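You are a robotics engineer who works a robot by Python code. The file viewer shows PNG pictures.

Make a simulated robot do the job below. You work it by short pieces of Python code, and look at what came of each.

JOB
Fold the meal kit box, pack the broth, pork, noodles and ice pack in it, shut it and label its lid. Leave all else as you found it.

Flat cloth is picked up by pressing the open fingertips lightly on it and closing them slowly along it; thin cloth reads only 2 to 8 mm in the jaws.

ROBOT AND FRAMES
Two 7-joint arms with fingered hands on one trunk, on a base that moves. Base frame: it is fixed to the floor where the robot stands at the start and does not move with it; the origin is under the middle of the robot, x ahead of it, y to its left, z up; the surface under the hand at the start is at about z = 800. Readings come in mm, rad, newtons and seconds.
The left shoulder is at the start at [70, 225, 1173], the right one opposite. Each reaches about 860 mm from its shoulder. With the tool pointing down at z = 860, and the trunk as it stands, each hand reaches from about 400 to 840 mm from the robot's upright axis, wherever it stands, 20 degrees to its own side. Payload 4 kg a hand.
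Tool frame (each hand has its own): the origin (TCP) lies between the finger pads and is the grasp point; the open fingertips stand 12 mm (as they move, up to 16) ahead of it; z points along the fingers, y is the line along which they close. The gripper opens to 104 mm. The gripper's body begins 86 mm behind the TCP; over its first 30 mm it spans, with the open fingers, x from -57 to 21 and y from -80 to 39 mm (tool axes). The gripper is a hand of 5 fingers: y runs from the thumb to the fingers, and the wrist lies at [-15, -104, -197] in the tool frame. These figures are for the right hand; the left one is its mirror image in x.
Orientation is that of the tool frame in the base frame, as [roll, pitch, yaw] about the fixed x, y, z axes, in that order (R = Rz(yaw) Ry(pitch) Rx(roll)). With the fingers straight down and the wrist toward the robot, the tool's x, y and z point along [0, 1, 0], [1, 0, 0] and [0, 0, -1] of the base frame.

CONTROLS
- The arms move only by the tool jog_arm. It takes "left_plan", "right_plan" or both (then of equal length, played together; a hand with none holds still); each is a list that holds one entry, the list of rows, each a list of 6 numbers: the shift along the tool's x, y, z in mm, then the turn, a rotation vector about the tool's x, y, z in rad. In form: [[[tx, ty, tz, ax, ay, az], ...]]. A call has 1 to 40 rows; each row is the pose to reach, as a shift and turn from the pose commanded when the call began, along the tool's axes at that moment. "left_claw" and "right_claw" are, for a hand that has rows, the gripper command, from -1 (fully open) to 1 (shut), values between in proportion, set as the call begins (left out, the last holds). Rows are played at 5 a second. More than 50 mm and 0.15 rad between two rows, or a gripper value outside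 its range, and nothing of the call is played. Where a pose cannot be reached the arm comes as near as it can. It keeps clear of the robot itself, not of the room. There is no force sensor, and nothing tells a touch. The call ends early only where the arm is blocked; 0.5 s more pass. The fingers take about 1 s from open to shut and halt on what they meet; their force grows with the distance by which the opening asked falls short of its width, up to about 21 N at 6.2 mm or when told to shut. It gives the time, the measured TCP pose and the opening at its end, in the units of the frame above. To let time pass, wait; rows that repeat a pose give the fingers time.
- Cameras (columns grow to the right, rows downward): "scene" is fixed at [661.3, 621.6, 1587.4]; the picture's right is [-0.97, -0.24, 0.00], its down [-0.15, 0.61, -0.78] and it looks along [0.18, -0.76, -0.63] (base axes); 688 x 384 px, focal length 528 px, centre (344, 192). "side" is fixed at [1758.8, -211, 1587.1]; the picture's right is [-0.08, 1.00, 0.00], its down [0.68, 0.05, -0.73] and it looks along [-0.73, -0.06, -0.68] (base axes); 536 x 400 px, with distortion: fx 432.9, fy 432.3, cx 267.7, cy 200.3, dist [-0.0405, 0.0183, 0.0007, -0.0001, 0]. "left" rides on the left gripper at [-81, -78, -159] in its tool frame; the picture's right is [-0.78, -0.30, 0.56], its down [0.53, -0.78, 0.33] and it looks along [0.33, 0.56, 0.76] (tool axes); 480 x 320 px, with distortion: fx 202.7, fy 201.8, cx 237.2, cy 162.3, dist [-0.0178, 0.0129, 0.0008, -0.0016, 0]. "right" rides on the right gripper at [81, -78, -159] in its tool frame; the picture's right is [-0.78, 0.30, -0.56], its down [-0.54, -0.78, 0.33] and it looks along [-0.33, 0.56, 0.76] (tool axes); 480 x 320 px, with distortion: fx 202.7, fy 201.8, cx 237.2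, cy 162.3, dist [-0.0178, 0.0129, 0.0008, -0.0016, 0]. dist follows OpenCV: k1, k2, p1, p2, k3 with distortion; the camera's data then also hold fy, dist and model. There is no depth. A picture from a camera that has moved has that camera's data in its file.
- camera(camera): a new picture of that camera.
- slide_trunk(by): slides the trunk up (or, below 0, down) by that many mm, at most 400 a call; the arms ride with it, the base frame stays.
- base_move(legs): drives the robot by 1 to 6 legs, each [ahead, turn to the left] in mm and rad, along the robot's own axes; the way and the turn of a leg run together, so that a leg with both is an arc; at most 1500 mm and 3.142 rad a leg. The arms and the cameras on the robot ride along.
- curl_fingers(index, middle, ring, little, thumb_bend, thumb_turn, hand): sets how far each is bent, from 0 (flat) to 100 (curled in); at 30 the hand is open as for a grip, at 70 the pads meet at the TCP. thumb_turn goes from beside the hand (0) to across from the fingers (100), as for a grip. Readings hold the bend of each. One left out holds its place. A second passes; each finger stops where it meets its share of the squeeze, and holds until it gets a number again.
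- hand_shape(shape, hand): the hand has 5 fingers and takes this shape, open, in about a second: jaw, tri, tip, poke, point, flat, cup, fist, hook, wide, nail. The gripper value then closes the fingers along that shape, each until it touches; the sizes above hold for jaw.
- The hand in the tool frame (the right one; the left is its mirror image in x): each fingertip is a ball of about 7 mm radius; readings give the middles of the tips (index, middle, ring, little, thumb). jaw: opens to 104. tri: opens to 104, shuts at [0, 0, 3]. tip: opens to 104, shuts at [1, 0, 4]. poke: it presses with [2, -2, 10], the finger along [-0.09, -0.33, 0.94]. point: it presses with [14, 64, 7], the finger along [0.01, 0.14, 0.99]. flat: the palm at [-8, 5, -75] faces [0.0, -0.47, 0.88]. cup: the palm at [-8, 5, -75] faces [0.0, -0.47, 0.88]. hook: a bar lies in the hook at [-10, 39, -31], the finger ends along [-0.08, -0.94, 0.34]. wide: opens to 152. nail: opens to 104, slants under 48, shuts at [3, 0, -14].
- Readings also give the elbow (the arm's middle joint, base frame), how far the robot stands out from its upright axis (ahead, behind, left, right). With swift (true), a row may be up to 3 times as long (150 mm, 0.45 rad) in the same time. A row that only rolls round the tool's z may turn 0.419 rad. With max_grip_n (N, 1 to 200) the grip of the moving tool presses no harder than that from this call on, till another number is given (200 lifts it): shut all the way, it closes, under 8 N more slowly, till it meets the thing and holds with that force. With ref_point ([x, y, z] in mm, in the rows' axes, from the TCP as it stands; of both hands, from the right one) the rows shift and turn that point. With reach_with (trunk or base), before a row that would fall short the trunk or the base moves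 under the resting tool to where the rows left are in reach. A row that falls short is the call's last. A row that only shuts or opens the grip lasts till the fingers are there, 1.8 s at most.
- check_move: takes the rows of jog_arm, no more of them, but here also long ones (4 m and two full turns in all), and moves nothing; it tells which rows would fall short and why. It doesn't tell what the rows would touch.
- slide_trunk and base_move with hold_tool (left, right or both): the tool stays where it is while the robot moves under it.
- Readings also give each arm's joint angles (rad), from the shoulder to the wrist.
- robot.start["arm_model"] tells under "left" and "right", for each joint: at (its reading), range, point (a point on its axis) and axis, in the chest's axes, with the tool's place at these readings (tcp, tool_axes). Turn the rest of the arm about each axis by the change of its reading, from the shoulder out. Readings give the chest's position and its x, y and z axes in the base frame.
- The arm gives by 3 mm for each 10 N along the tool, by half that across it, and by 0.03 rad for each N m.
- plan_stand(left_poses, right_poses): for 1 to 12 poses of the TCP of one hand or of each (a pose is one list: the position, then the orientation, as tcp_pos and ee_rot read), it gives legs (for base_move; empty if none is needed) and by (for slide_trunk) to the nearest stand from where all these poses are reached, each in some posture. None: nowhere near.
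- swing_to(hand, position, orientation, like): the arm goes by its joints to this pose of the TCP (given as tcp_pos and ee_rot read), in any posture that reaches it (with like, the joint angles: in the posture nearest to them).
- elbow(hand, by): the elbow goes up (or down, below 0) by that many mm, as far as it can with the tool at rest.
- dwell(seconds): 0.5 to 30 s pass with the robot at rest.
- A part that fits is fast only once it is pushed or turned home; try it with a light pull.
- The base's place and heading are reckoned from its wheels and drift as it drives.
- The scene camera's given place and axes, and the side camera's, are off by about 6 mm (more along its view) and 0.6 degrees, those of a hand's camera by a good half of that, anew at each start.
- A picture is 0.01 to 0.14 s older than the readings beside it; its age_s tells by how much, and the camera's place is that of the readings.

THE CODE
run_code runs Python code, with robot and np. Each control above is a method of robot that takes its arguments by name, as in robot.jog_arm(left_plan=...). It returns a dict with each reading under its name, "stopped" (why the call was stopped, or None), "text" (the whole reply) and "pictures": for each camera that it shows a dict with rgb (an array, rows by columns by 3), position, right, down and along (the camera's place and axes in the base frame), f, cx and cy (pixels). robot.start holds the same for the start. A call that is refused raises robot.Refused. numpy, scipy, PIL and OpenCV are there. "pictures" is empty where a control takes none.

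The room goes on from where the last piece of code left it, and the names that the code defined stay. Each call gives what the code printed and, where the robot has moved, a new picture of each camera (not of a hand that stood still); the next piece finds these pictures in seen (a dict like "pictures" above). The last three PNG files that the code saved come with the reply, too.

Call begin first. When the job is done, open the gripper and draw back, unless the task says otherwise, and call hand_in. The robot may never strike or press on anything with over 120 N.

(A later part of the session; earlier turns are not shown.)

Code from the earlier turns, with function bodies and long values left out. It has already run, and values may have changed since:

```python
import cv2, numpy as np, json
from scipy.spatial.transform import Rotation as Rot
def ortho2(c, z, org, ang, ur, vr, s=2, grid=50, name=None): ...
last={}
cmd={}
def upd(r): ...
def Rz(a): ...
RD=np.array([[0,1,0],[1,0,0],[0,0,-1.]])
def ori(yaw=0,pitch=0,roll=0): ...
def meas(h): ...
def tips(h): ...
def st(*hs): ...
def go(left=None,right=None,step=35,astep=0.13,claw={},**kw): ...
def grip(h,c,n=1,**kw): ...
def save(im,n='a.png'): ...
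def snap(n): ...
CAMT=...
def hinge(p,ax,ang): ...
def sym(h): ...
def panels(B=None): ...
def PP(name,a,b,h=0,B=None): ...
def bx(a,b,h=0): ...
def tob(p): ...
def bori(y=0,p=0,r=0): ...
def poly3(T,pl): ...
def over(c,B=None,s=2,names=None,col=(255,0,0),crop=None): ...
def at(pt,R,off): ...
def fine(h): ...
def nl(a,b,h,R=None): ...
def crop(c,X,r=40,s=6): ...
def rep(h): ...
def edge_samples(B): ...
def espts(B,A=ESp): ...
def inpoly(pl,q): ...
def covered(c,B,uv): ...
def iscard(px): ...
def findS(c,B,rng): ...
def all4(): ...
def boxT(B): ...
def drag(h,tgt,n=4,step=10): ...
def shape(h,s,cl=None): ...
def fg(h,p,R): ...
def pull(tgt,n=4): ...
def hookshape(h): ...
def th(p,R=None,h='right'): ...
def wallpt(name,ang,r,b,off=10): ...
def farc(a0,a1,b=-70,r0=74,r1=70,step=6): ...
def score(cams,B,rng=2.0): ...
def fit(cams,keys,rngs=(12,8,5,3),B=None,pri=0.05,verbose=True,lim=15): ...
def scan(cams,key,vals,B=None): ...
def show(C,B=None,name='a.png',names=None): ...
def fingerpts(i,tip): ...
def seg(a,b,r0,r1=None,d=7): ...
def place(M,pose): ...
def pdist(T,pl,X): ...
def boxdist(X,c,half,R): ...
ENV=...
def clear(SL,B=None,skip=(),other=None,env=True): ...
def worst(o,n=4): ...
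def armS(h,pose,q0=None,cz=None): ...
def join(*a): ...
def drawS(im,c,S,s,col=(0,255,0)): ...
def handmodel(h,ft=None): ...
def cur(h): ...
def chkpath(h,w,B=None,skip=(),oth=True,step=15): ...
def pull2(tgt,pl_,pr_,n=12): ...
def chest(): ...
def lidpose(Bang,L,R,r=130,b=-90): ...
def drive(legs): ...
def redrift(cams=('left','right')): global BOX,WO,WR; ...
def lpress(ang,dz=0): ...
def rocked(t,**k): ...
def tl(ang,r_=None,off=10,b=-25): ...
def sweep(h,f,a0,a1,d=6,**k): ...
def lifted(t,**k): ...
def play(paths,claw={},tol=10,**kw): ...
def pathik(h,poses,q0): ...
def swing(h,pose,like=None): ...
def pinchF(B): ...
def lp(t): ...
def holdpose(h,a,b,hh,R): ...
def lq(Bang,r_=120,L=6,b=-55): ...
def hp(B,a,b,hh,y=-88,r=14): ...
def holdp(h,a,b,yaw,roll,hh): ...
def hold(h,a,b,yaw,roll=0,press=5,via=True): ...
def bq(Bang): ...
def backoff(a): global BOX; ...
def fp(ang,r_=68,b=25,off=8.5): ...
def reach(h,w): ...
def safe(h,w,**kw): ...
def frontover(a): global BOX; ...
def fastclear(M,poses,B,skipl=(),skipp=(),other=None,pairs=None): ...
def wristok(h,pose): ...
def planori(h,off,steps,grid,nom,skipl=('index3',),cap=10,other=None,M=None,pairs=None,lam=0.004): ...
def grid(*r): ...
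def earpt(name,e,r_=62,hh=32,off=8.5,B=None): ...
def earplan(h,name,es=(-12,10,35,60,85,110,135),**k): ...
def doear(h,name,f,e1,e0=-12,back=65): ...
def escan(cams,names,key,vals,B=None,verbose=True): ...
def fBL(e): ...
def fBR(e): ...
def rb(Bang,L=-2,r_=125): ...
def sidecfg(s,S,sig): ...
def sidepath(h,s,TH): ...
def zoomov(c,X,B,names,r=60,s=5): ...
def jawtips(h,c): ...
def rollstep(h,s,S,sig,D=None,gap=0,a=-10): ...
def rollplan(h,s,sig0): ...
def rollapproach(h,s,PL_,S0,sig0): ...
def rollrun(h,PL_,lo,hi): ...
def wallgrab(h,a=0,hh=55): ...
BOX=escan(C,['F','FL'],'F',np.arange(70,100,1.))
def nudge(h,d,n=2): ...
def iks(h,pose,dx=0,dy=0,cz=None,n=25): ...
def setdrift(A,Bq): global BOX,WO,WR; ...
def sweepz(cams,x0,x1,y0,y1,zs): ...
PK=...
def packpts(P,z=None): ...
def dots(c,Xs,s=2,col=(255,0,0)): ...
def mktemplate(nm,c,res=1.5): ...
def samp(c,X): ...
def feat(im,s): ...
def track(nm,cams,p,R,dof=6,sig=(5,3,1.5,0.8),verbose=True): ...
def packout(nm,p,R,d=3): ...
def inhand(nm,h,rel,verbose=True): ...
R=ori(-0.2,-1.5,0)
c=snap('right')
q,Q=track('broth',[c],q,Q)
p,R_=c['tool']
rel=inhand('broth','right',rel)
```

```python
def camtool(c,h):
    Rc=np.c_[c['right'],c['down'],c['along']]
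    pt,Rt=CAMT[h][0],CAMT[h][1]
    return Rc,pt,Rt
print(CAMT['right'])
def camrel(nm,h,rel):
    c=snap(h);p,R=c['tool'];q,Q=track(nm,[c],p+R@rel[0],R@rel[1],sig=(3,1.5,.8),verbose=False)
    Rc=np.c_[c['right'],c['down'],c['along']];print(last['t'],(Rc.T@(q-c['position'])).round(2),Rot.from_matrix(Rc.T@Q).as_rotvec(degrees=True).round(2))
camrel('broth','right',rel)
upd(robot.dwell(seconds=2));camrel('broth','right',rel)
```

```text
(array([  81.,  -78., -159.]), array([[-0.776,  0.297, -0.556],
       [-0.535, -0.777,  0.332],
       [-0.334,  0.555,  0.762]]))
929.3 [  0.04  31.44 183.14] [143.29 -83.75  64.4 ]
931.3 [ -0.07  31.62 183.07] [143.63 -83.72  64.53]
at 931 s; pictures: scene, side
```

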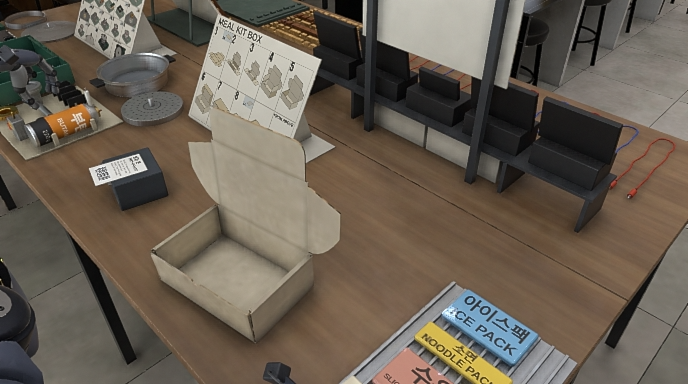

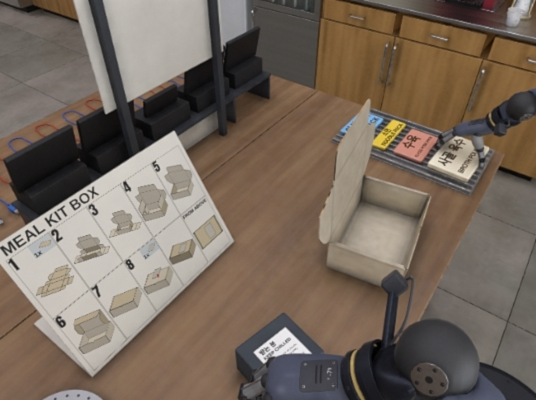

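```python
BOX.update(x=554,y=17.2,yaw=10.8)
Rb=bori(1.4,-1.5,0)
w=[(np.array([497,-385,852.]),R),(np.array([505,-300,885.]),ori(3,-1.5,0)),(np.array([520,-235,908.]),ori(7,-1.5,0)),(bx(-14,-120,108),Rb),(bx(-10,2,106),Rb),(bx(-3,2,100),Rb)]
reach('right',w)
go(right=w,step=25)
camrel('broth','right',rel)
C=all4();p,R_=meas('right');rel=inhand('broth','right',rel)
B1=fit([C[3]],['x','y','yaw'],rngs=(3,2));B2=fit(C[:2],['x','y','yaw'],rngs=(3,2))
print(tob(tips('right')).round(1).tolist(),rep('right'));print(tob(packout('broth',p+R_@rel[0],R_@rel[1])[[0,25,50,75]]).round(1).tolist())
show(C)
```

```text
935.7 [ -0.81  32.12 183.28] [143.16 -83.9   64.05]
rel [-2.2  2.9 -9.7] [-0.6  2.1 -1.5] w 113.6
fit [71] med 0.13 x=554.2(0.2) y=16.3(0.3) yaw=10.6(0.1)
fit [212, 260] med 0.36 x=553.0(0.2) y=17.8(0.3) yaw=10.7(0.1)
[[60.8, 10.4, 99.1], [60.1, -6.8, 96.6], [61.2, -23.3, 100.3], [56.1, -39.6, 118.1], [-67.2, 0.4, 103.0]] [-0.4  0.1  0.2]
[[-60.7, -92.4, 111.9], [60.0, -92.6, 103.6], [60.0, 92.4, 101.8], [-60.7, 92.5, 110.1]]
at 936 s; pictures: scene, right, side, a.png
```

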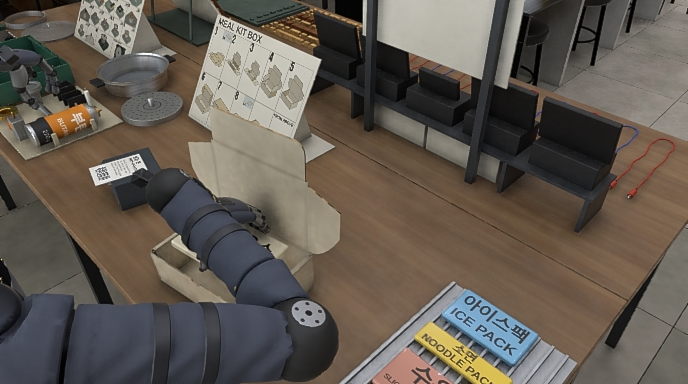

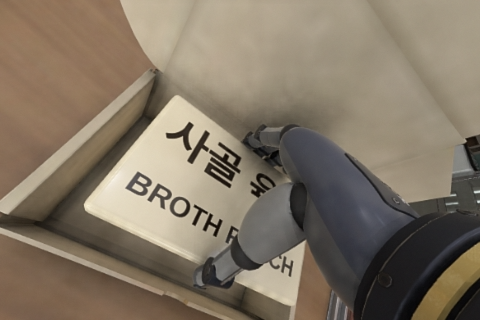

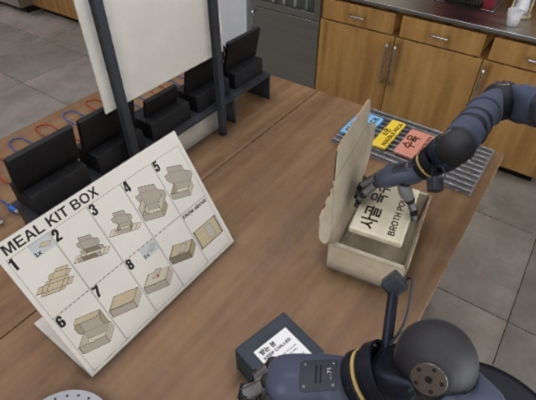

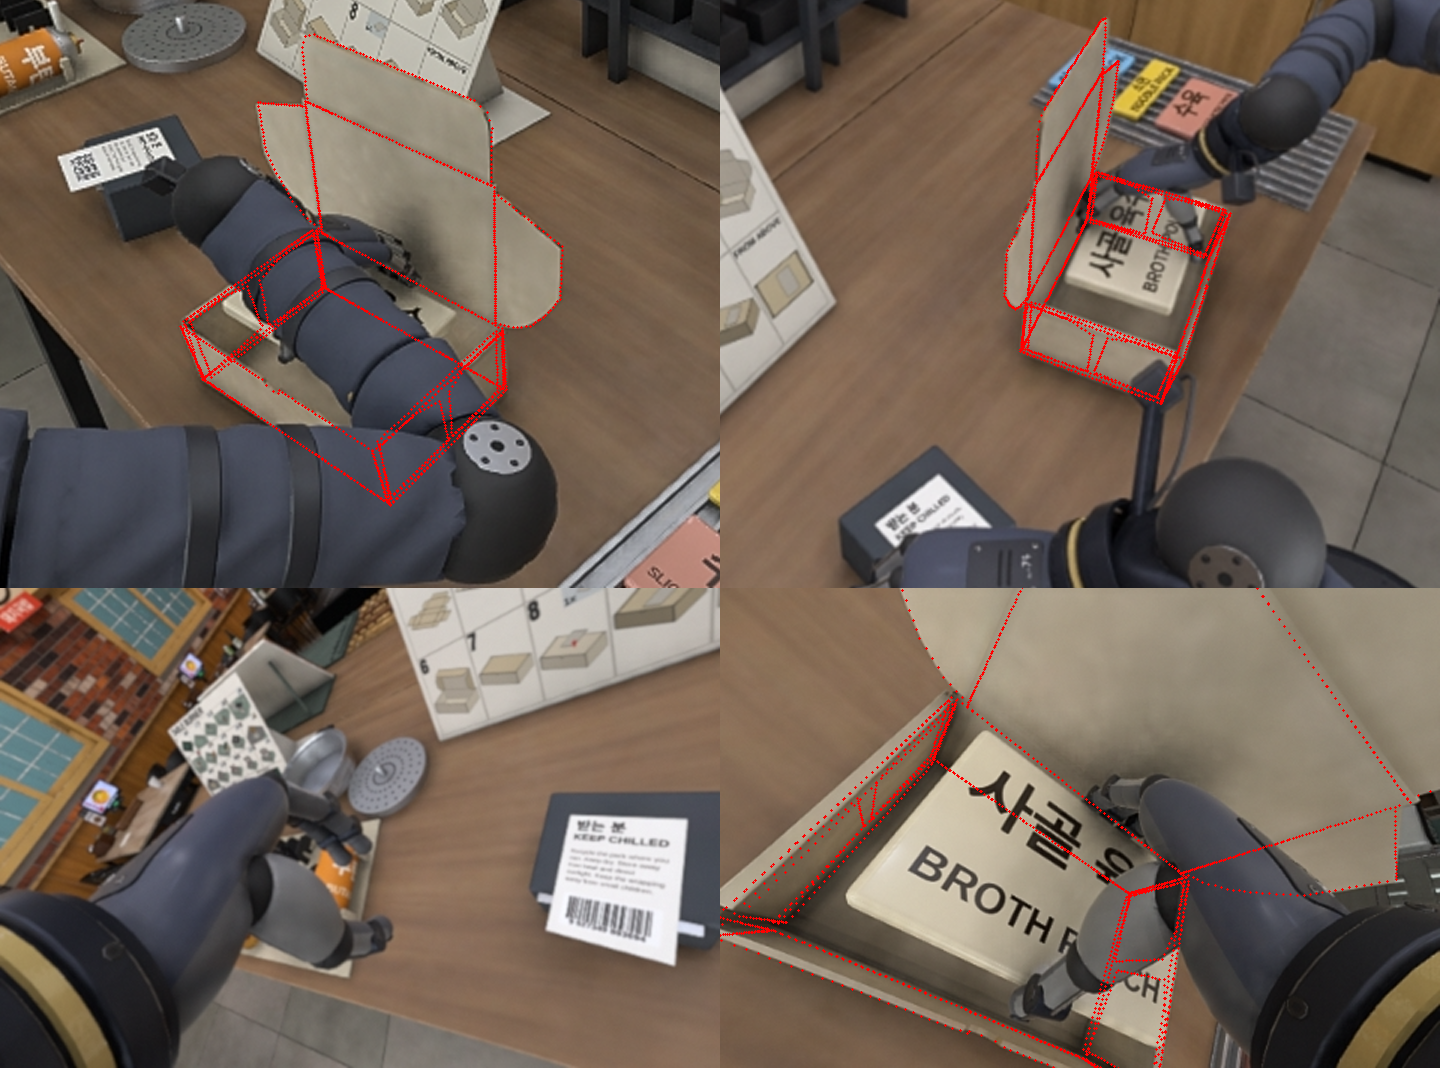

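```python
Rb=bori(1.4,0.5,0)
go(right=[(bx(-2.5,2,70),Rb),(bx(-2.5,2,25),Rb)],step=15);print(rep('right'))
for z in(16,12,10):
    go(right=(bx(-2.5,2,z),Rb),step=5,floor=795);print(z,rep('right'),tob(tips('right'))[[0,1,4]].round(1).tolist(),last['right_grip_width'])
    if rep('right')[2]>2.5: break
C=all4();show(C)
```

```text
[-1.2  1.5 -0.5]
16 [-1.  -0.6 -1.6] [[60.8, 9.6, 15.7], [60.2, -7.6, 13.2], [-68.0, 1.1, 15.1]] 113.7
12 [-1.   0.3 -0.3] [[60.7, 10.6, 13.0], [60.2, -6.7, 10.5], [-68.0, 2.0, 12.4]] 113.7
10 [-0.2  0.4 -0.2] [[61.5, 10.7, 11.3], [60.6, -7.5, 8.9], [-67.2, 2.1, 10.3]] 113.7
at 939 s; pictures: scene, right, side, a.png
```

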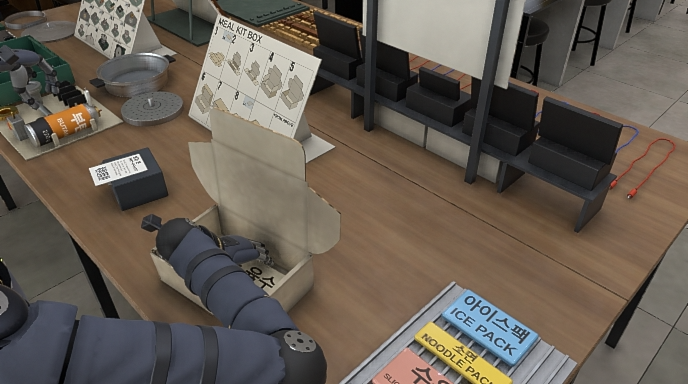

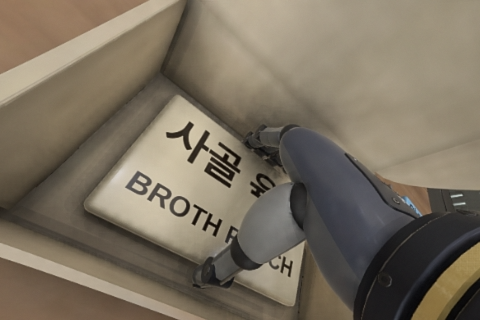

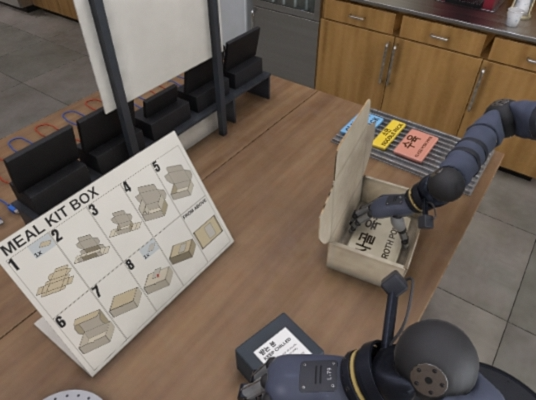

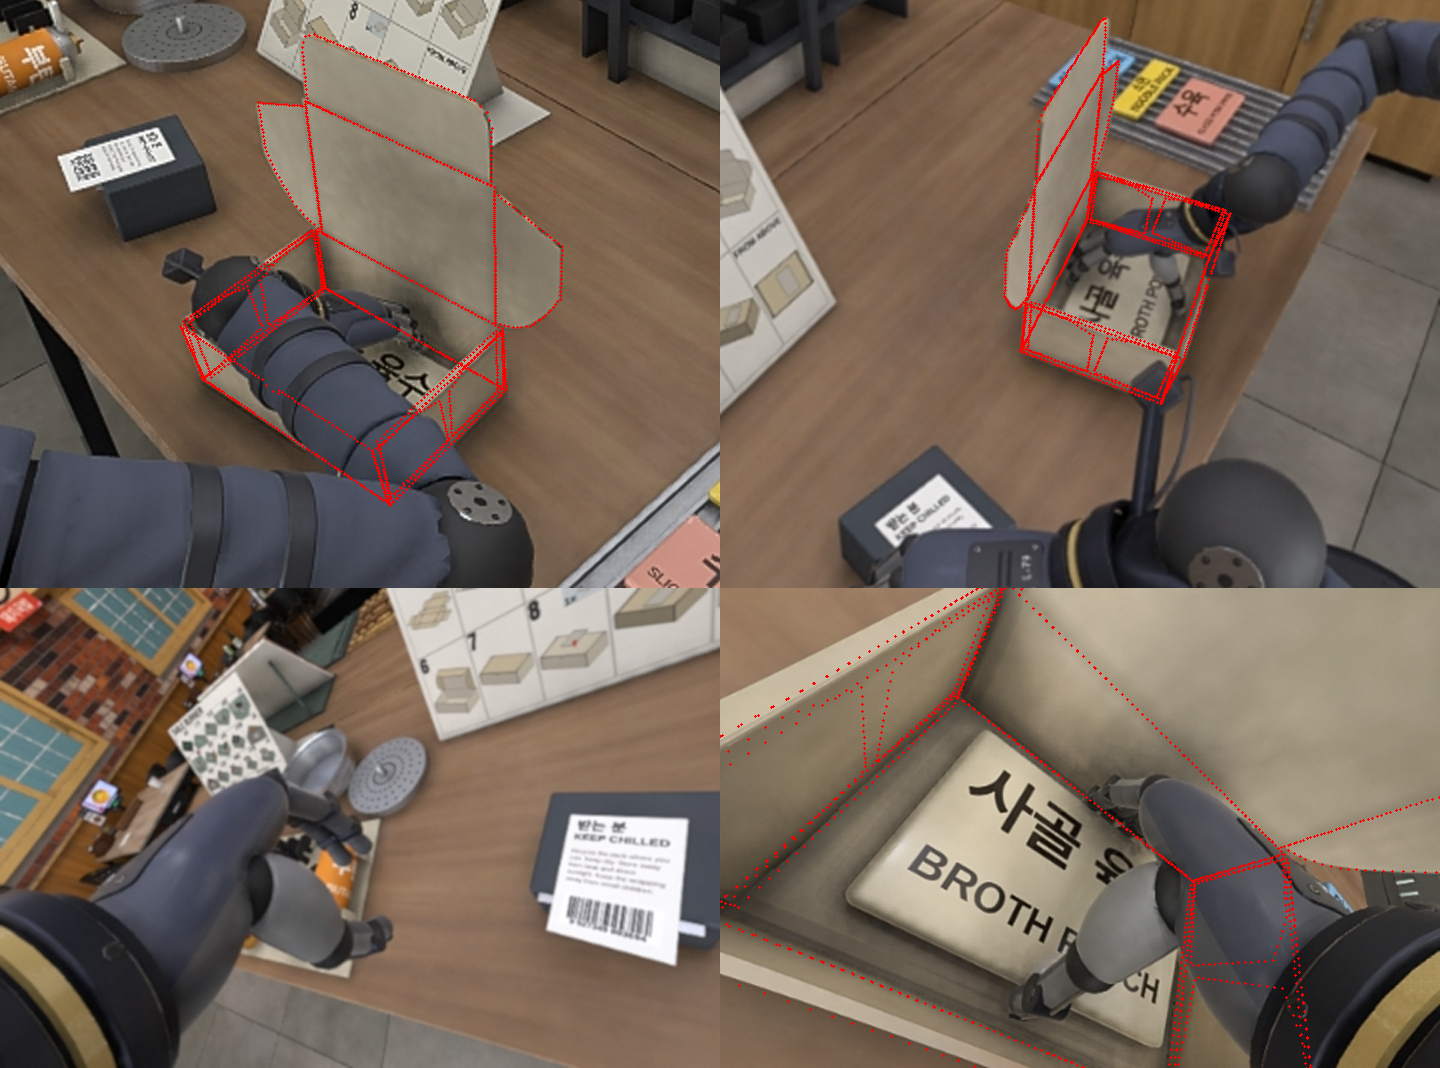

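```python
go(right=(bx(2,2,10),Rb),step=3,floor=795);print(rep('right'),tob(tips('right'))[[0,1,4]].round(1).tolist())
go(right=(bx(2,2,8),Rb),step=3,floor=795);print(rep('right'),tob(tips('right'))[[0,1,4]].round(1).tolist())
play({'right':[(bx(1,2,8),Rb),(bx(0,2,8.5),Rb),(bx(-0.5,2,9),Rb)]},{'right':-0.64},floor=795);print(last['right_grip_width'],rep('right'),tob(tips('right'))[[0,1,4]].round(1).tolist())
go(right=(bx(-0.5,2,30),Rb),step=6);print(last['right_grip_width'],rep('right'))
go(right=[(bx(-2,2,60),Rb),(bx(-10,2,125),Rb)],claw={'right':-0.3},step=20)
C=all4();qb,Qb=track('broth',[C[3]],bx(4,0,20),Rz(BOX['yaw']),dof=4);print(tob(qb))
B1=fit([C[3]],['x','y','yaw'],rngs=(3,2));B2=fit(C[:2],['x','y','yaw'],rngs=(3,2));show(C)
```

```text
[-0.4  0.1  0. ] [[65.8, 10.4, 11.5], [64.9, -7.7, 9.1], [-62.3, 0.7, 11.0]]
[-0.   0.3  1.7] [[66.2, 10.5, 11.4], [65.2, -7.6, 9.0], [-61.9, 0.8, 10.5]]
124.1 [-0.9  1.2  0.1] [[68.1, 12.0, 13.1], [67.9, -5.7, 11.6], [-71.5, 0.8, 12.4]]
123.4 [-1.1  0.  -0.3]
broth [553.7  19.1 821.2] rpy [ 0.   0.  10.6] res 0.15 [7683]
[ 0.03329036  1.90030335 19.1543863 ]
fit [88] med 0.19 x=554.4(0.2) y=15.9(0.3) yaw=10.7(0.1)
fit [186, 276] med 0.35 x=553.0(0.2) y=17.9(0.3) yaw=10.7(0.1)
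at 944 s; pictures: scene, right, side, a.png
```

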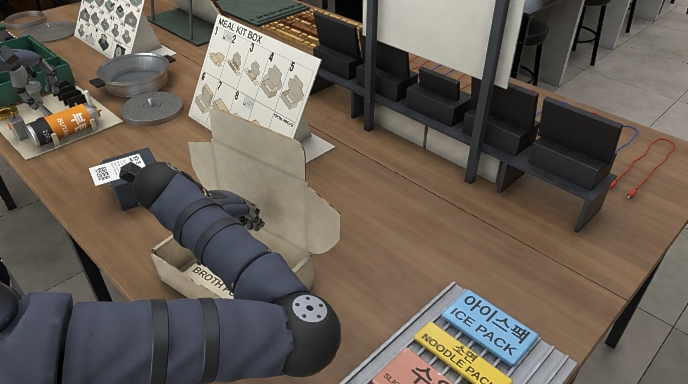

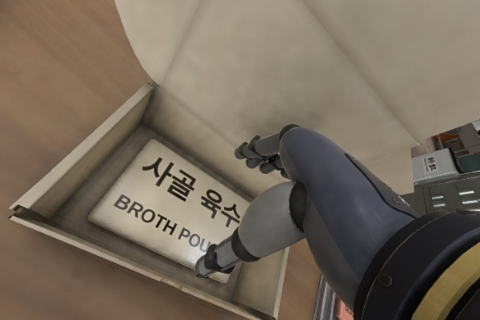

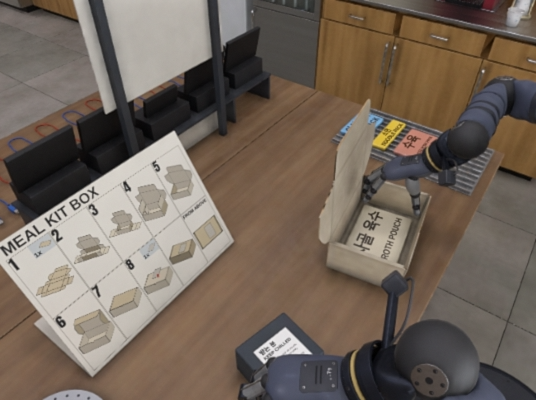

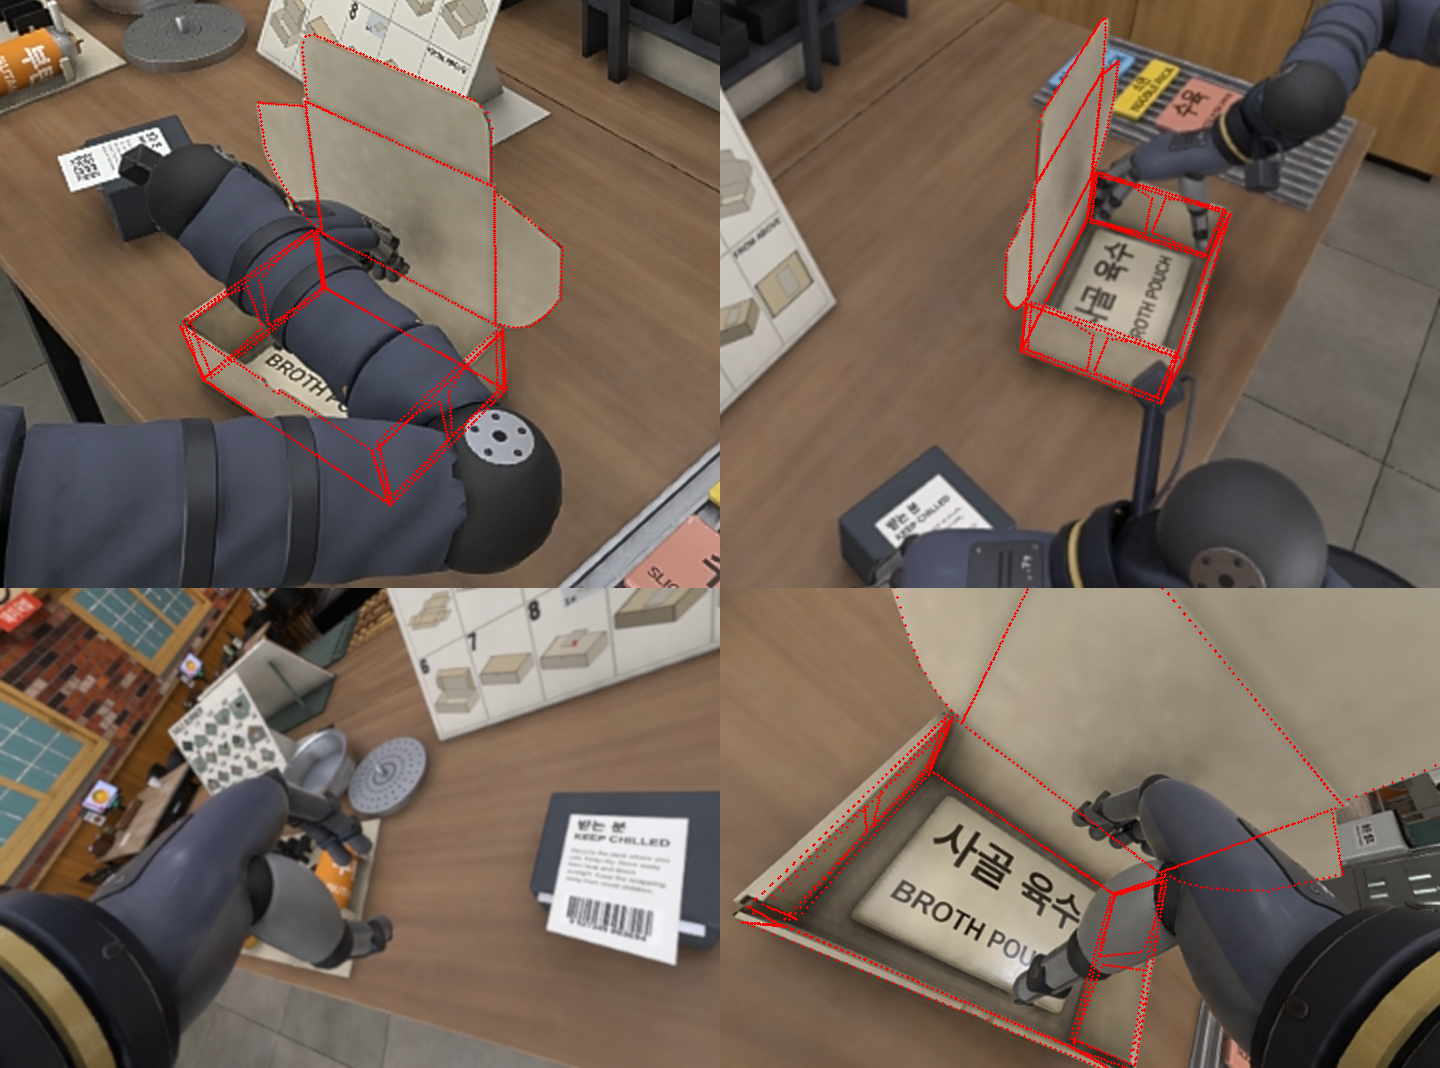

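```python
def hover(nm,ty,width,pitch=-1,via=[]):
    P=PK[nm];R=ori(P['yaw'],pitch,0);c_=1-2*width/104
    w=via+[(np.r_[P['c'][0],ty,885.],R),(np.r_[P['c'][0],ty,850.],R)]
    safe('right',w,m=3,claw={'right':c_});grip('right',c_,2);fine('right')
    c=snap('right');q,Q=track(nm,[c],P['p'],P['R'],dof=4)
    print(last['right_grip_width'],tips('right').round(1).tolist());st('right')
    return c,q,Q,R
shape('right','jaw',-0.87)
c,q,Q,R=hover('pork',-389,97,via=[(bx(-14,-130,125),bori(0,0,0)),(np.array([570,-290,915.]),ori(3,0,0))])
save(np.hstack([ortho2(c,811,(0,0),0,(540,740),(-490,-290),s=4,grid=10),ortho2(c,q[2],(0,0),0,(540,740),(-490,-290),s=4,grid=10)]))
```

```text
Traceback (most recent call last):
  File "code152", line 9, in <module>
    c,q,Q,R=hover('pork',-389,97,via=[(bx(-14,-130,125),bori(0,0,0)),(np.array([570,-290,915.]),ori(3,0,0))])
            ~~~~~^^^^^^^^^^^^^^^^^^^^^^^^^^^^^^^^^^^^^^^^^^^^^^^^^^^^^^^^^^^^^^^^^^^^^^^^^^^^^^^^^^^^^^^^^^^^
  File "code152", line 4, in hover
    safe('right',w,m=3,claw={'right':c_});grip('right',c_,2);fine('right')
    ~~~~^^^^^^^^^^^^^^^^^^^^^^^^^^^^^^^^^
  File "code86", line 7, in safe
    reach(h,w);_safe(h,w,**kw)
               ~~~~~^^^^^^^^^^
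  File "code36", line 14, in safe
    if bad: raise RuntimeError('too close: '+worst(bad,6))
            ^^^^^^^^^^^^^^^^^^^^^^^^^^^^^^^^^^^^^^^^^^^^^^
RuntimeError: too close: middle3/packs:-6 index3/packs:-6 ring3/packs:-2 thumb3/packs:-2
at 946 s; pictures: scene, side
```

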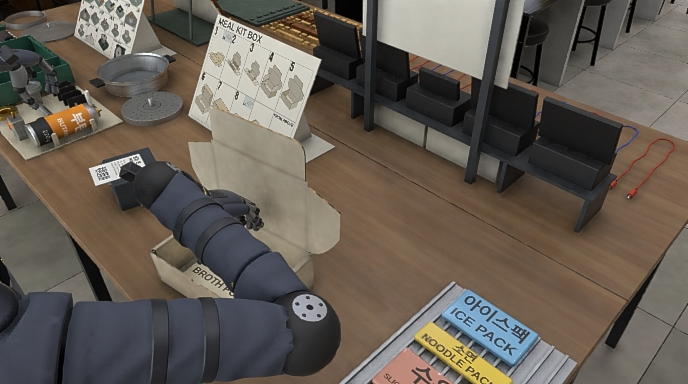

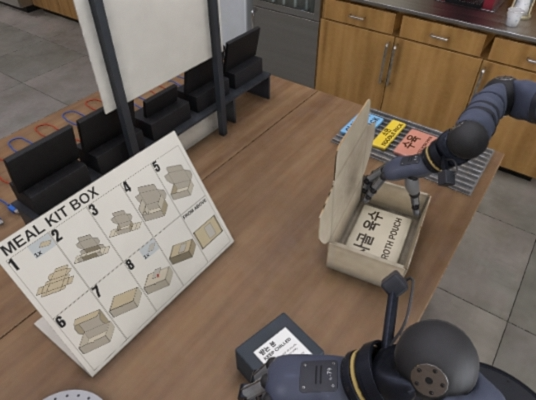

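```python
ENV['packs']=(np.array([716.,-398,815.]),np.array([134.,82,15.]),ENV['packs'][2])
c,q,Q,R=hover('pork',-389,97,via=[(bx(-14,-130,125),bori(0,0,0)),(np.array([570,-290,915.]),ori(3,0,0))])
save(np.hstack([ortho2(c,811,(0,0),0,(540,740),(-490,-290),s=4,grid=10),ortho2(c,q[2],(0,0),0,(540,740),(-490,-290),s=4,grid=10)]))
```

```text
pork [ 626.5 -393.   827.8] rpy [0.  0.  1.3] res 0.25 [3216]
96.6 [[681.2, -382.2, 845.4], [681.6, -399.2, 845.3], [681.8, -414.8, 849.7], [679.9, -430.7, 867.1], [568.4, -389.7, 849.0]]
right p [ 625.4 -388.9  850.9] ori [ 0.9 -1.4 -0.4] err [-0.6  0.1  0.9] [-0.4  0.3 -0.3] w 96.6 q [ 1.03  1.33 -1.32  1.74  1.08 -0.76  0.55]
at 951 s; pictures: scene, right, side, a.png
```

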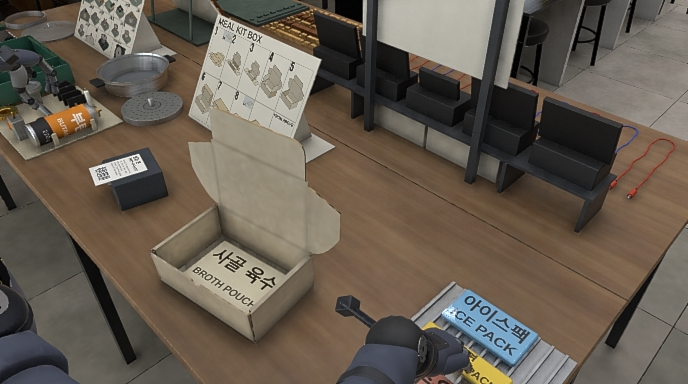

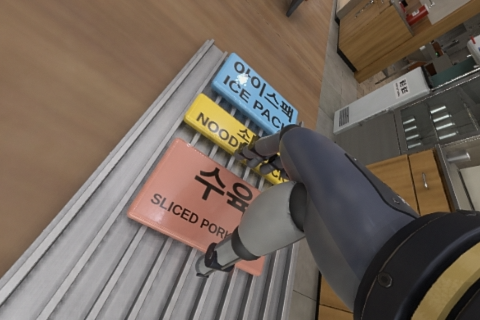

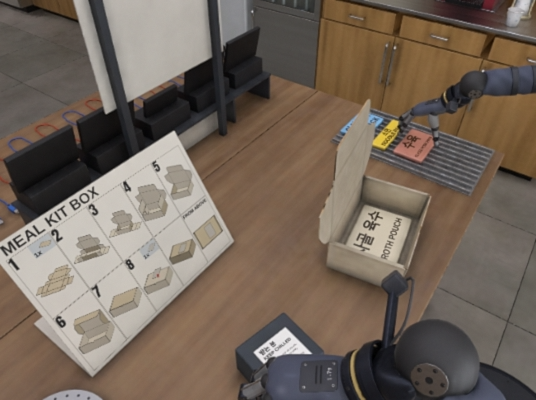

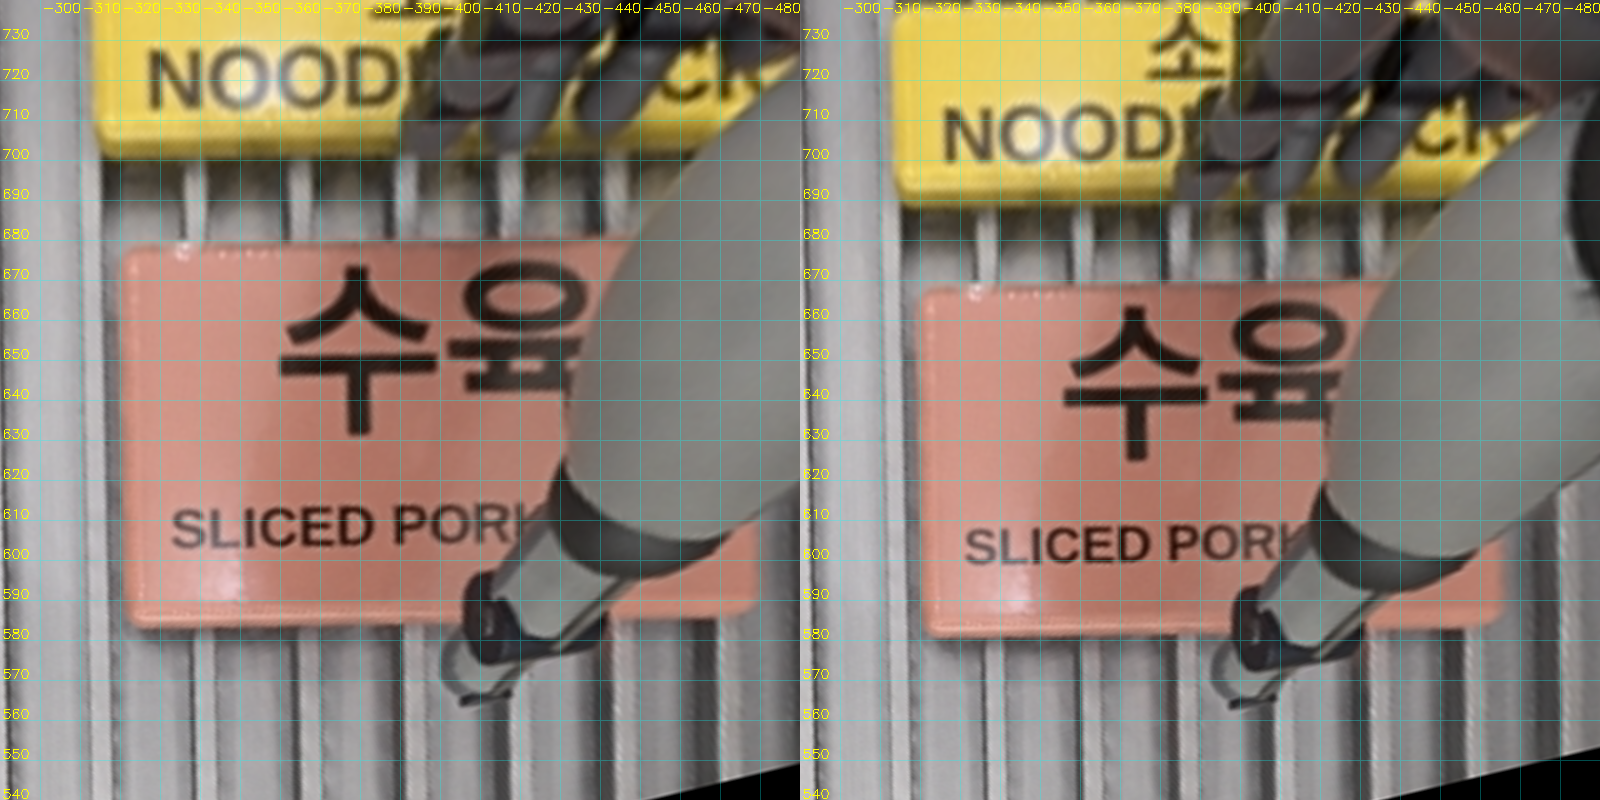

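```python
def pick(nm,p0,R,zs,cpre,q,Q):
    for z in zs:
        go(right=(np.r_[p0,z],R),step=10,floor=795);print(z,rep('right'),tips('right')[[0,1,2,4]].round(1).tolist())
        if rep('right')[2]>3: break
    grip('right',cpre,2);print(last['right_grip_width'],rep('right'))
    grip('right',min(1,cpre+0.8),4);print(last['right_grip_width'],rep('right'),tips('right')[[0,1,2,4]].round(1).tolist())
    c=snap('right');q,Q=track(nm,[c],q,Q);p,R_=c['tool'];rel=(R_.T@(q-p),R_.T@Q);camrel(nm,'right',rel)
    go(right=(np.r_[p0,z+18],R),step=4);print(last['right_grip_width'],rep('right'),tips('right')[[0,1,2,4]].round(1).tolist())
    camrel(nm,'right',rel);upd(robot.dwell(seconds=1.5));camrel(nm,'right',rel);return inhand(nm,'right',rel)
rel=pick('pork',[626,-389.5],R,(828,822,819),-0.72,q,Q)
```

```text
828 [0.5 1.1 0.3] [[682.1, -381.7, 822.8], [682.5, -398.7, 822.6], [682.7, -414.2, 827.0], [569.2, -389.2, 826.4]]
822 [0.3 1.3 0.1] [[681.8, -381.5, 816.6], [682.2, -398.5, 816.4], [682.5, -414.0, 820.8], [569.0, -389.0, 820.2]]
819 [1.3 1.8 0.8] [[682.7, -380.8, 814.4], [683.1, -397.8, 814.2], [683.4, -413.4, 818.5], [570.2, -388.4, 819.9]]
91.9 [0.6 2.4 2.7]
90.3 [0.5 2.5 2.8] [[676.4, -381.1, 815.4], [677.3, -397.7, 816.6], [677.2, -413.9, 820.5], [575.9, -387.2, 818.8]]
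pork [ 624.9 -392.1  828.7] rpy [ 0.2 -0.7  1.3] res 0.22 [2559]
955.3 [ -0.59  37.49 185.43] [-144.62   85.96  -59.01]
90.2 [0.6 2.  1.7] [[676.6, -381.4, 832.5], [677.6, -398.1, 833.7], [677.4, -415.0, 836.9], [577.2, -387.5, 835.9]]
956.7 [ -0.52  36.98 184.68] [-143.98   84.42  -60.54]
958.2 [ -0.46  37.06 184.87] [-144.31   84.5   -60.32]
rel [-4.6 -0.7 -4.5] [ 1.7 -2.  -0. ] w 90.1
at 958 s; pictures: scene, right, side
```

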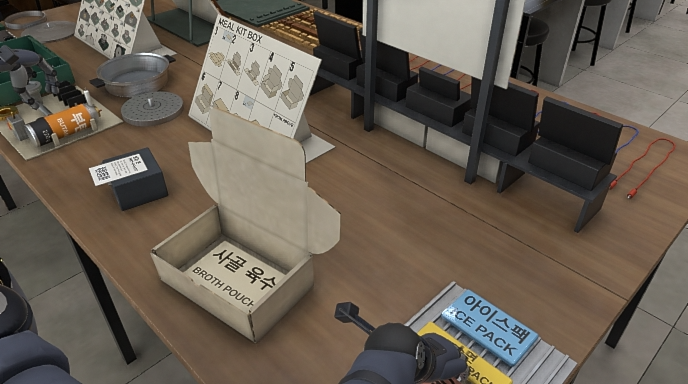

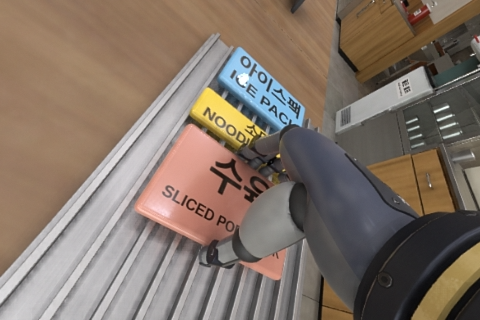

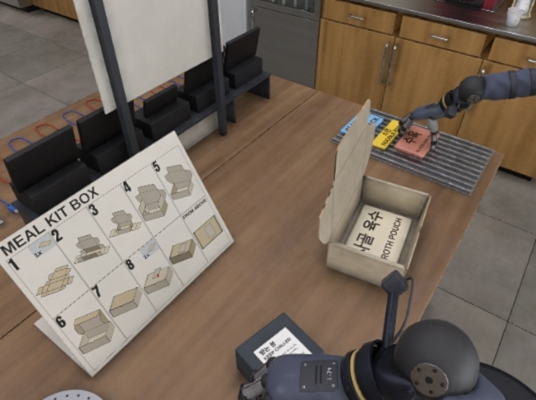

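```python
def put(nm,a,b,hs,copen,via,dyaw=0):
    Rb=bori(dyaw,0,0)
    w=via+[(bx(-10,-125,112),Rb),(bx(a-5,b,110),Rb),(bx(a,b,hs[0]+20),Rb)]
    reach('right',w);go(right=w,step=25);camrel(nm,'right',rel)
    e=rep('right');off=np.r_[-e[:2]*0.5,0]
    for z in hs:
        go(right=(bx(a+off[0],b+off[1],z),Rb),step=6,floor=795);print(z,rep('right'),tob(tips('right'))[[0,1,4]].round(1).tolist(),last['right_grip_width'])
        if rep('right')[2]>e[2]+2.2: break
    camrel(nm,'right',rel)
    return z,Rb
z,Rb=put('pork',8,4,(38,34,32,30,28.5),-0.9,[(np.array([620,-385,865.]),R),(np.array([570,-290,900.]),ori(3,0,0))])
```

```text
963.5 [ -0.7   36.96 185.22] [-143.74   84.11  -60.55]
38 [ 0.1  2.  -1.3] [[58.3, 9.8, 31.2], [59.2, -6.2, 31.6], [-41.2, 5.6, 33.3]] 90.1
34 [ 2.5  2.  -1. ] [[60.7, 9.8, 27.5], [61.5, -6.2, 27.9], [-39.4, 2.8, 29.6]] 90.2
32 [ 1.9  1.5 -1.1] [[60.1, 9.2, 25.4], [60.9, -6.8, 25.8], [-40.3, 3.7, 28.0]] 90.1
30 [2.4 3.3 0.5] [[60.5, 11.1, 25.1], [60.4, -6.0, 25.8], [-39.4, 6.3, 26.3]] 89.7
966.6 [ -0.66  37.05 185.54] [-144.8    84.31  -59.82]
at 967 s; pictures: scene, right, side
```

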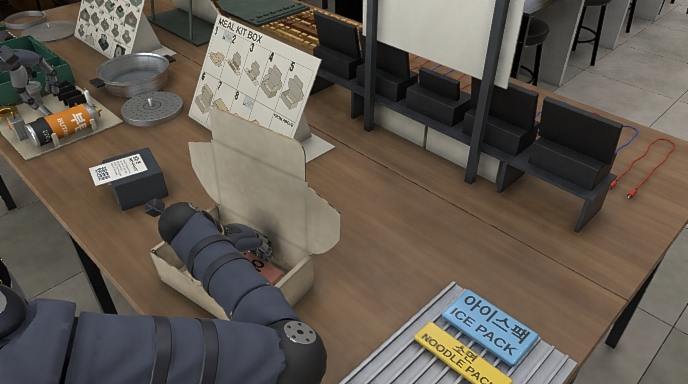

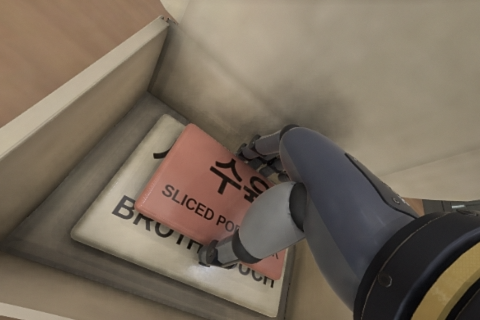

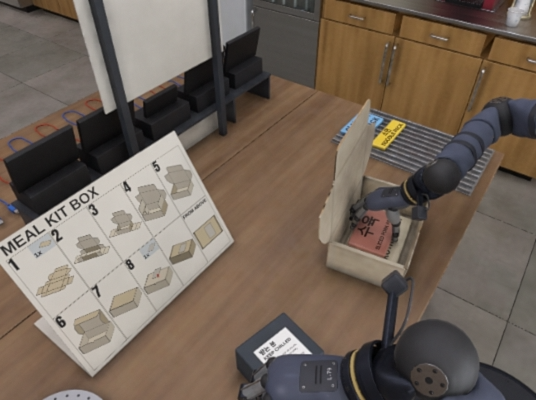

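```python
def release(nm,copen,top):
    p,Rb=cmd['right'];a,b,z=tob(p)
    play({'right':[(bx(a,b,z+0.5),Rb),(bx(a,b,z+1),Rb),(bx(a,b,z+1),Rb)]},{'right':copen},floor=795);print(last['right_grip_width'],rep('right'))
    go(right=(bx(a,b,z+22),Rb),step=8);go(right=(bx(-5,b,125),Rb),step=25)
    c=snap('right');q,Q=track(nm,[c],bx(a,b-4,top),Rz(BOX['yaw']),dof=4);print('in box at',tob(q).round(1));return c
cb=release('pork',-0.93,36)
ENV['packs']=(np.array([772.,-398,815.]),np.array([78.,82,15.]),ENV['packs'][2])
c,q,Q,R=hover('nood',-392,56,via=[(bx(-14,-130,125),bori(0,0,0)),(np.array([600,-300,915.]),ori(3,0,0))])
save(np.hstack([ortho2(c,811,(0,0),0,(640,840),(-490,-290),s=4,grid=10),ortho2(c,q[2],(0,0),0,(640,840),(-490,-290),s=4,grid=10)]));save(cb['rgb'],'b.png')
```

```text
95.3 [0.6 3.2 0.5]
pork [563.3  18.5 834.1] rpy [ 0.   0.  11.1] res 0.19 [4313]
in box at [ 9.4 -0.5 32.1]
nood [ 719.2 -398.1  826. ] rpy [0.  0.  1.1] res 0.25 [1652]
55.5 [[753.8, -384.3, 844.2], [753.5, -401.6, 843.5], [755.7, -418.5, 847.9], [756.6, -432.7, 859.9], [683.9, -392.5, 846.4]]
right p [ 718.8 -391.2  848.6] ori [ 1.2 -1.2  0. ] err [ 0.3  0.8 -1.4] [-0.   0.2 -0. ] w 55.5 q [ 1.13  1.07 -1.31  1.35  1.21 -0.8   0.32]
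at 975 s; pictures: scene, right, side, a.png, b.png
```

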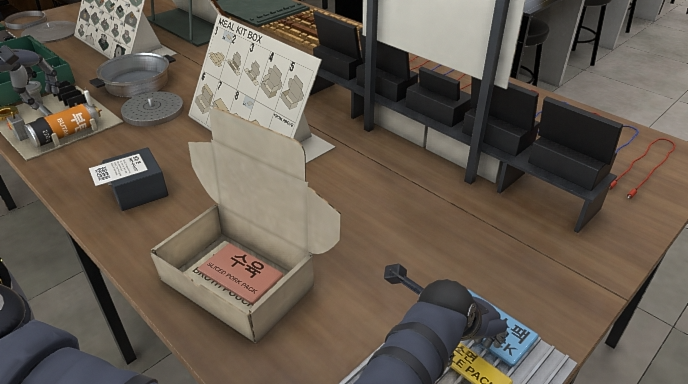

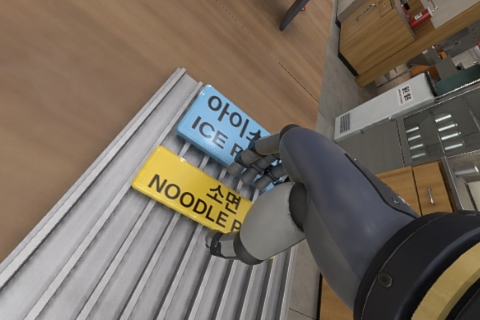

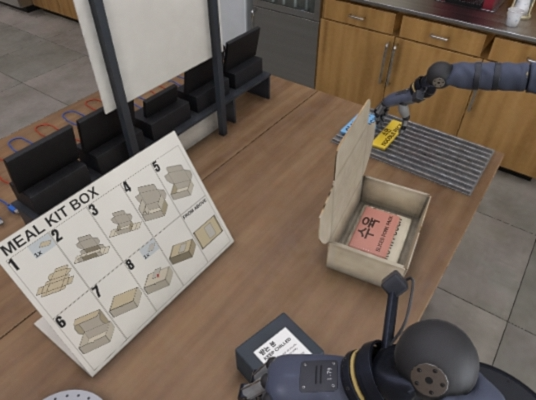

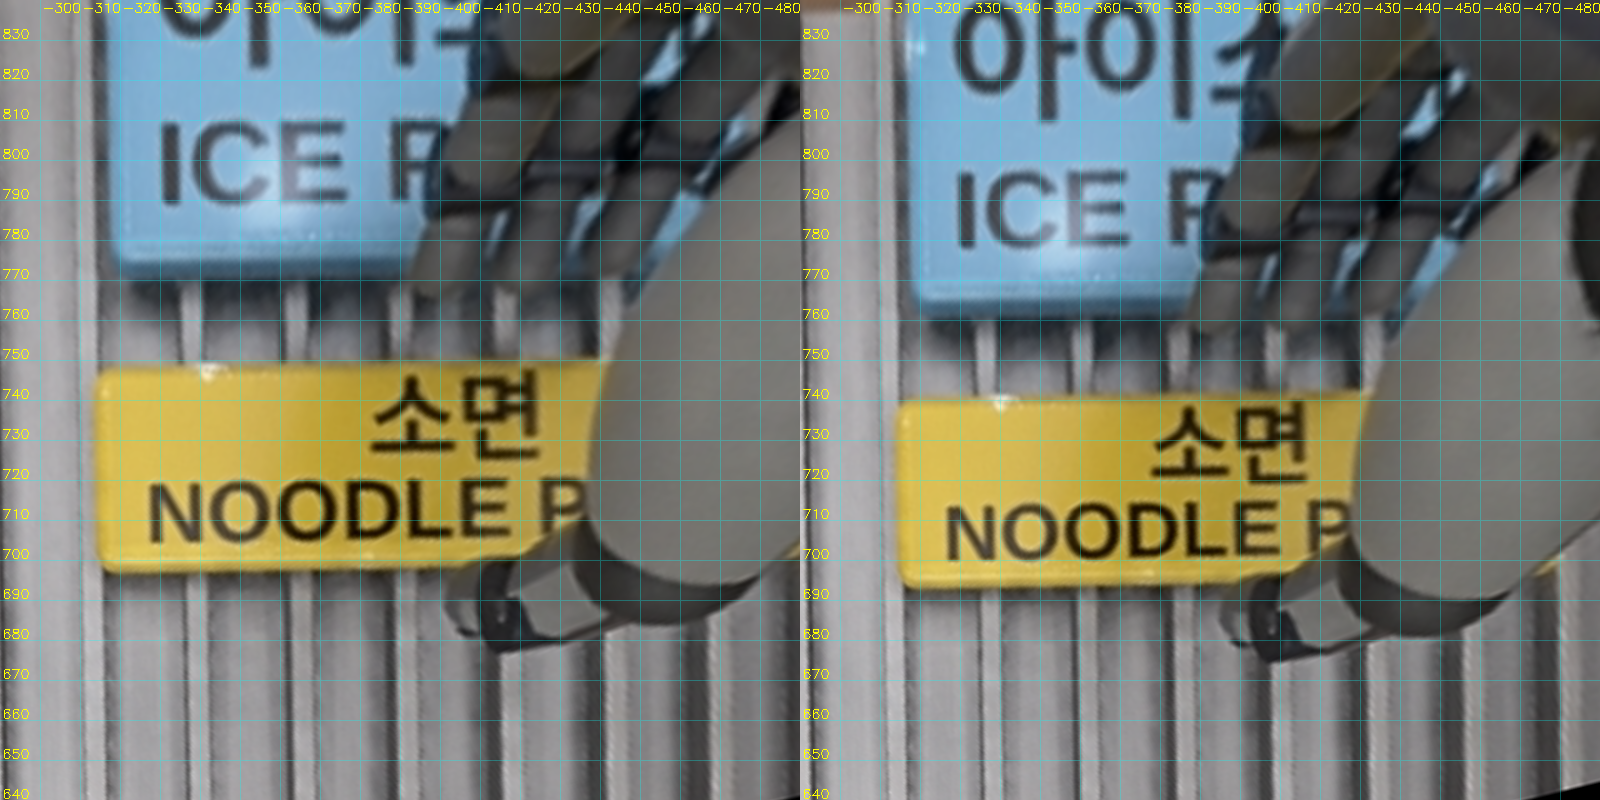

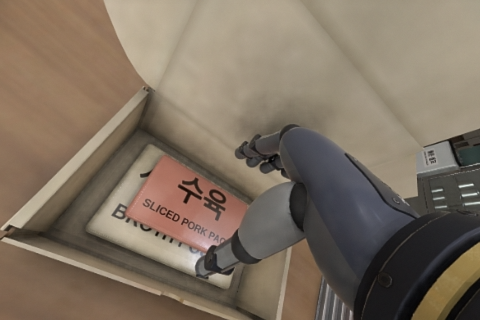

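```python
rel=pick('nood',[717,-390.5],R,(828,822,819.5),0.05,q,Q)
print(track('ice',[snap('right')],PK['ice']['p'],PK['ice']['R'],dof=4)[0])
```

```text
828 [ 0.6 -0.2 -0.5] [[752.6, -383.6, 823.1], [752.3, -401.0, 822.4], [754.5, -417.8, 826.9], [682.7, -391.8, 825.3]]
822 [ 0.7 -0.5  3. ] [[752.8, -383.9, 820.9], [752.0, -400.8, 821.0], [754.6, -418.1, 824.7], [682.8, -392.0, 822.5]]
819.5 [-0.5 -1.   5. ] [[751.7, -384.6, 820.5], [752.2, -402.4, 820.8], [753.6, -418.8, 824.3], [681.8, -392.8, 821.9]]
50.8 [-0.3 -1.1  4.5]
38.0 [1.5 0.5 3.9] [[744.3, -383.6, 819.7], [745.5, -400.2, 819.1], [744.5, -416.0, 821.8], [688.7, -388.6, 820.4]]
nood [ 715.5 -396.4  826.4] rpy [ 0.3  0.5 -2.1] res 0.21 [1412]
980.0 [ -2.9   40.35 185.83] [146.89 -81.46  62.51]
37.3 [ 0.3 -1.4  0. ] [[743.4, -385.7, 833.7], [744.5, -402.3, 833.1], [743.5, -418.1, 835.8], [687.5, -391.1, 834.9]]
981.4 [ -2.81  40.57 186.27] [146.19 -82.83  62.26]
982.9 [ -2.13  41.09 186.04] [-145.77   84.55  -61.97]
rel [-5.7 -2.4 -3.9] [ 0.7 -0.7 -0.9] w 37.3
ice [ 808.8 -389.6  828.4] rpy [0.  0.  1.1] res 0.14 [2556]
[ 808.82554229 -389.55078577  828.3782008 ]
at 983 s; pictures: scene, right, side
```

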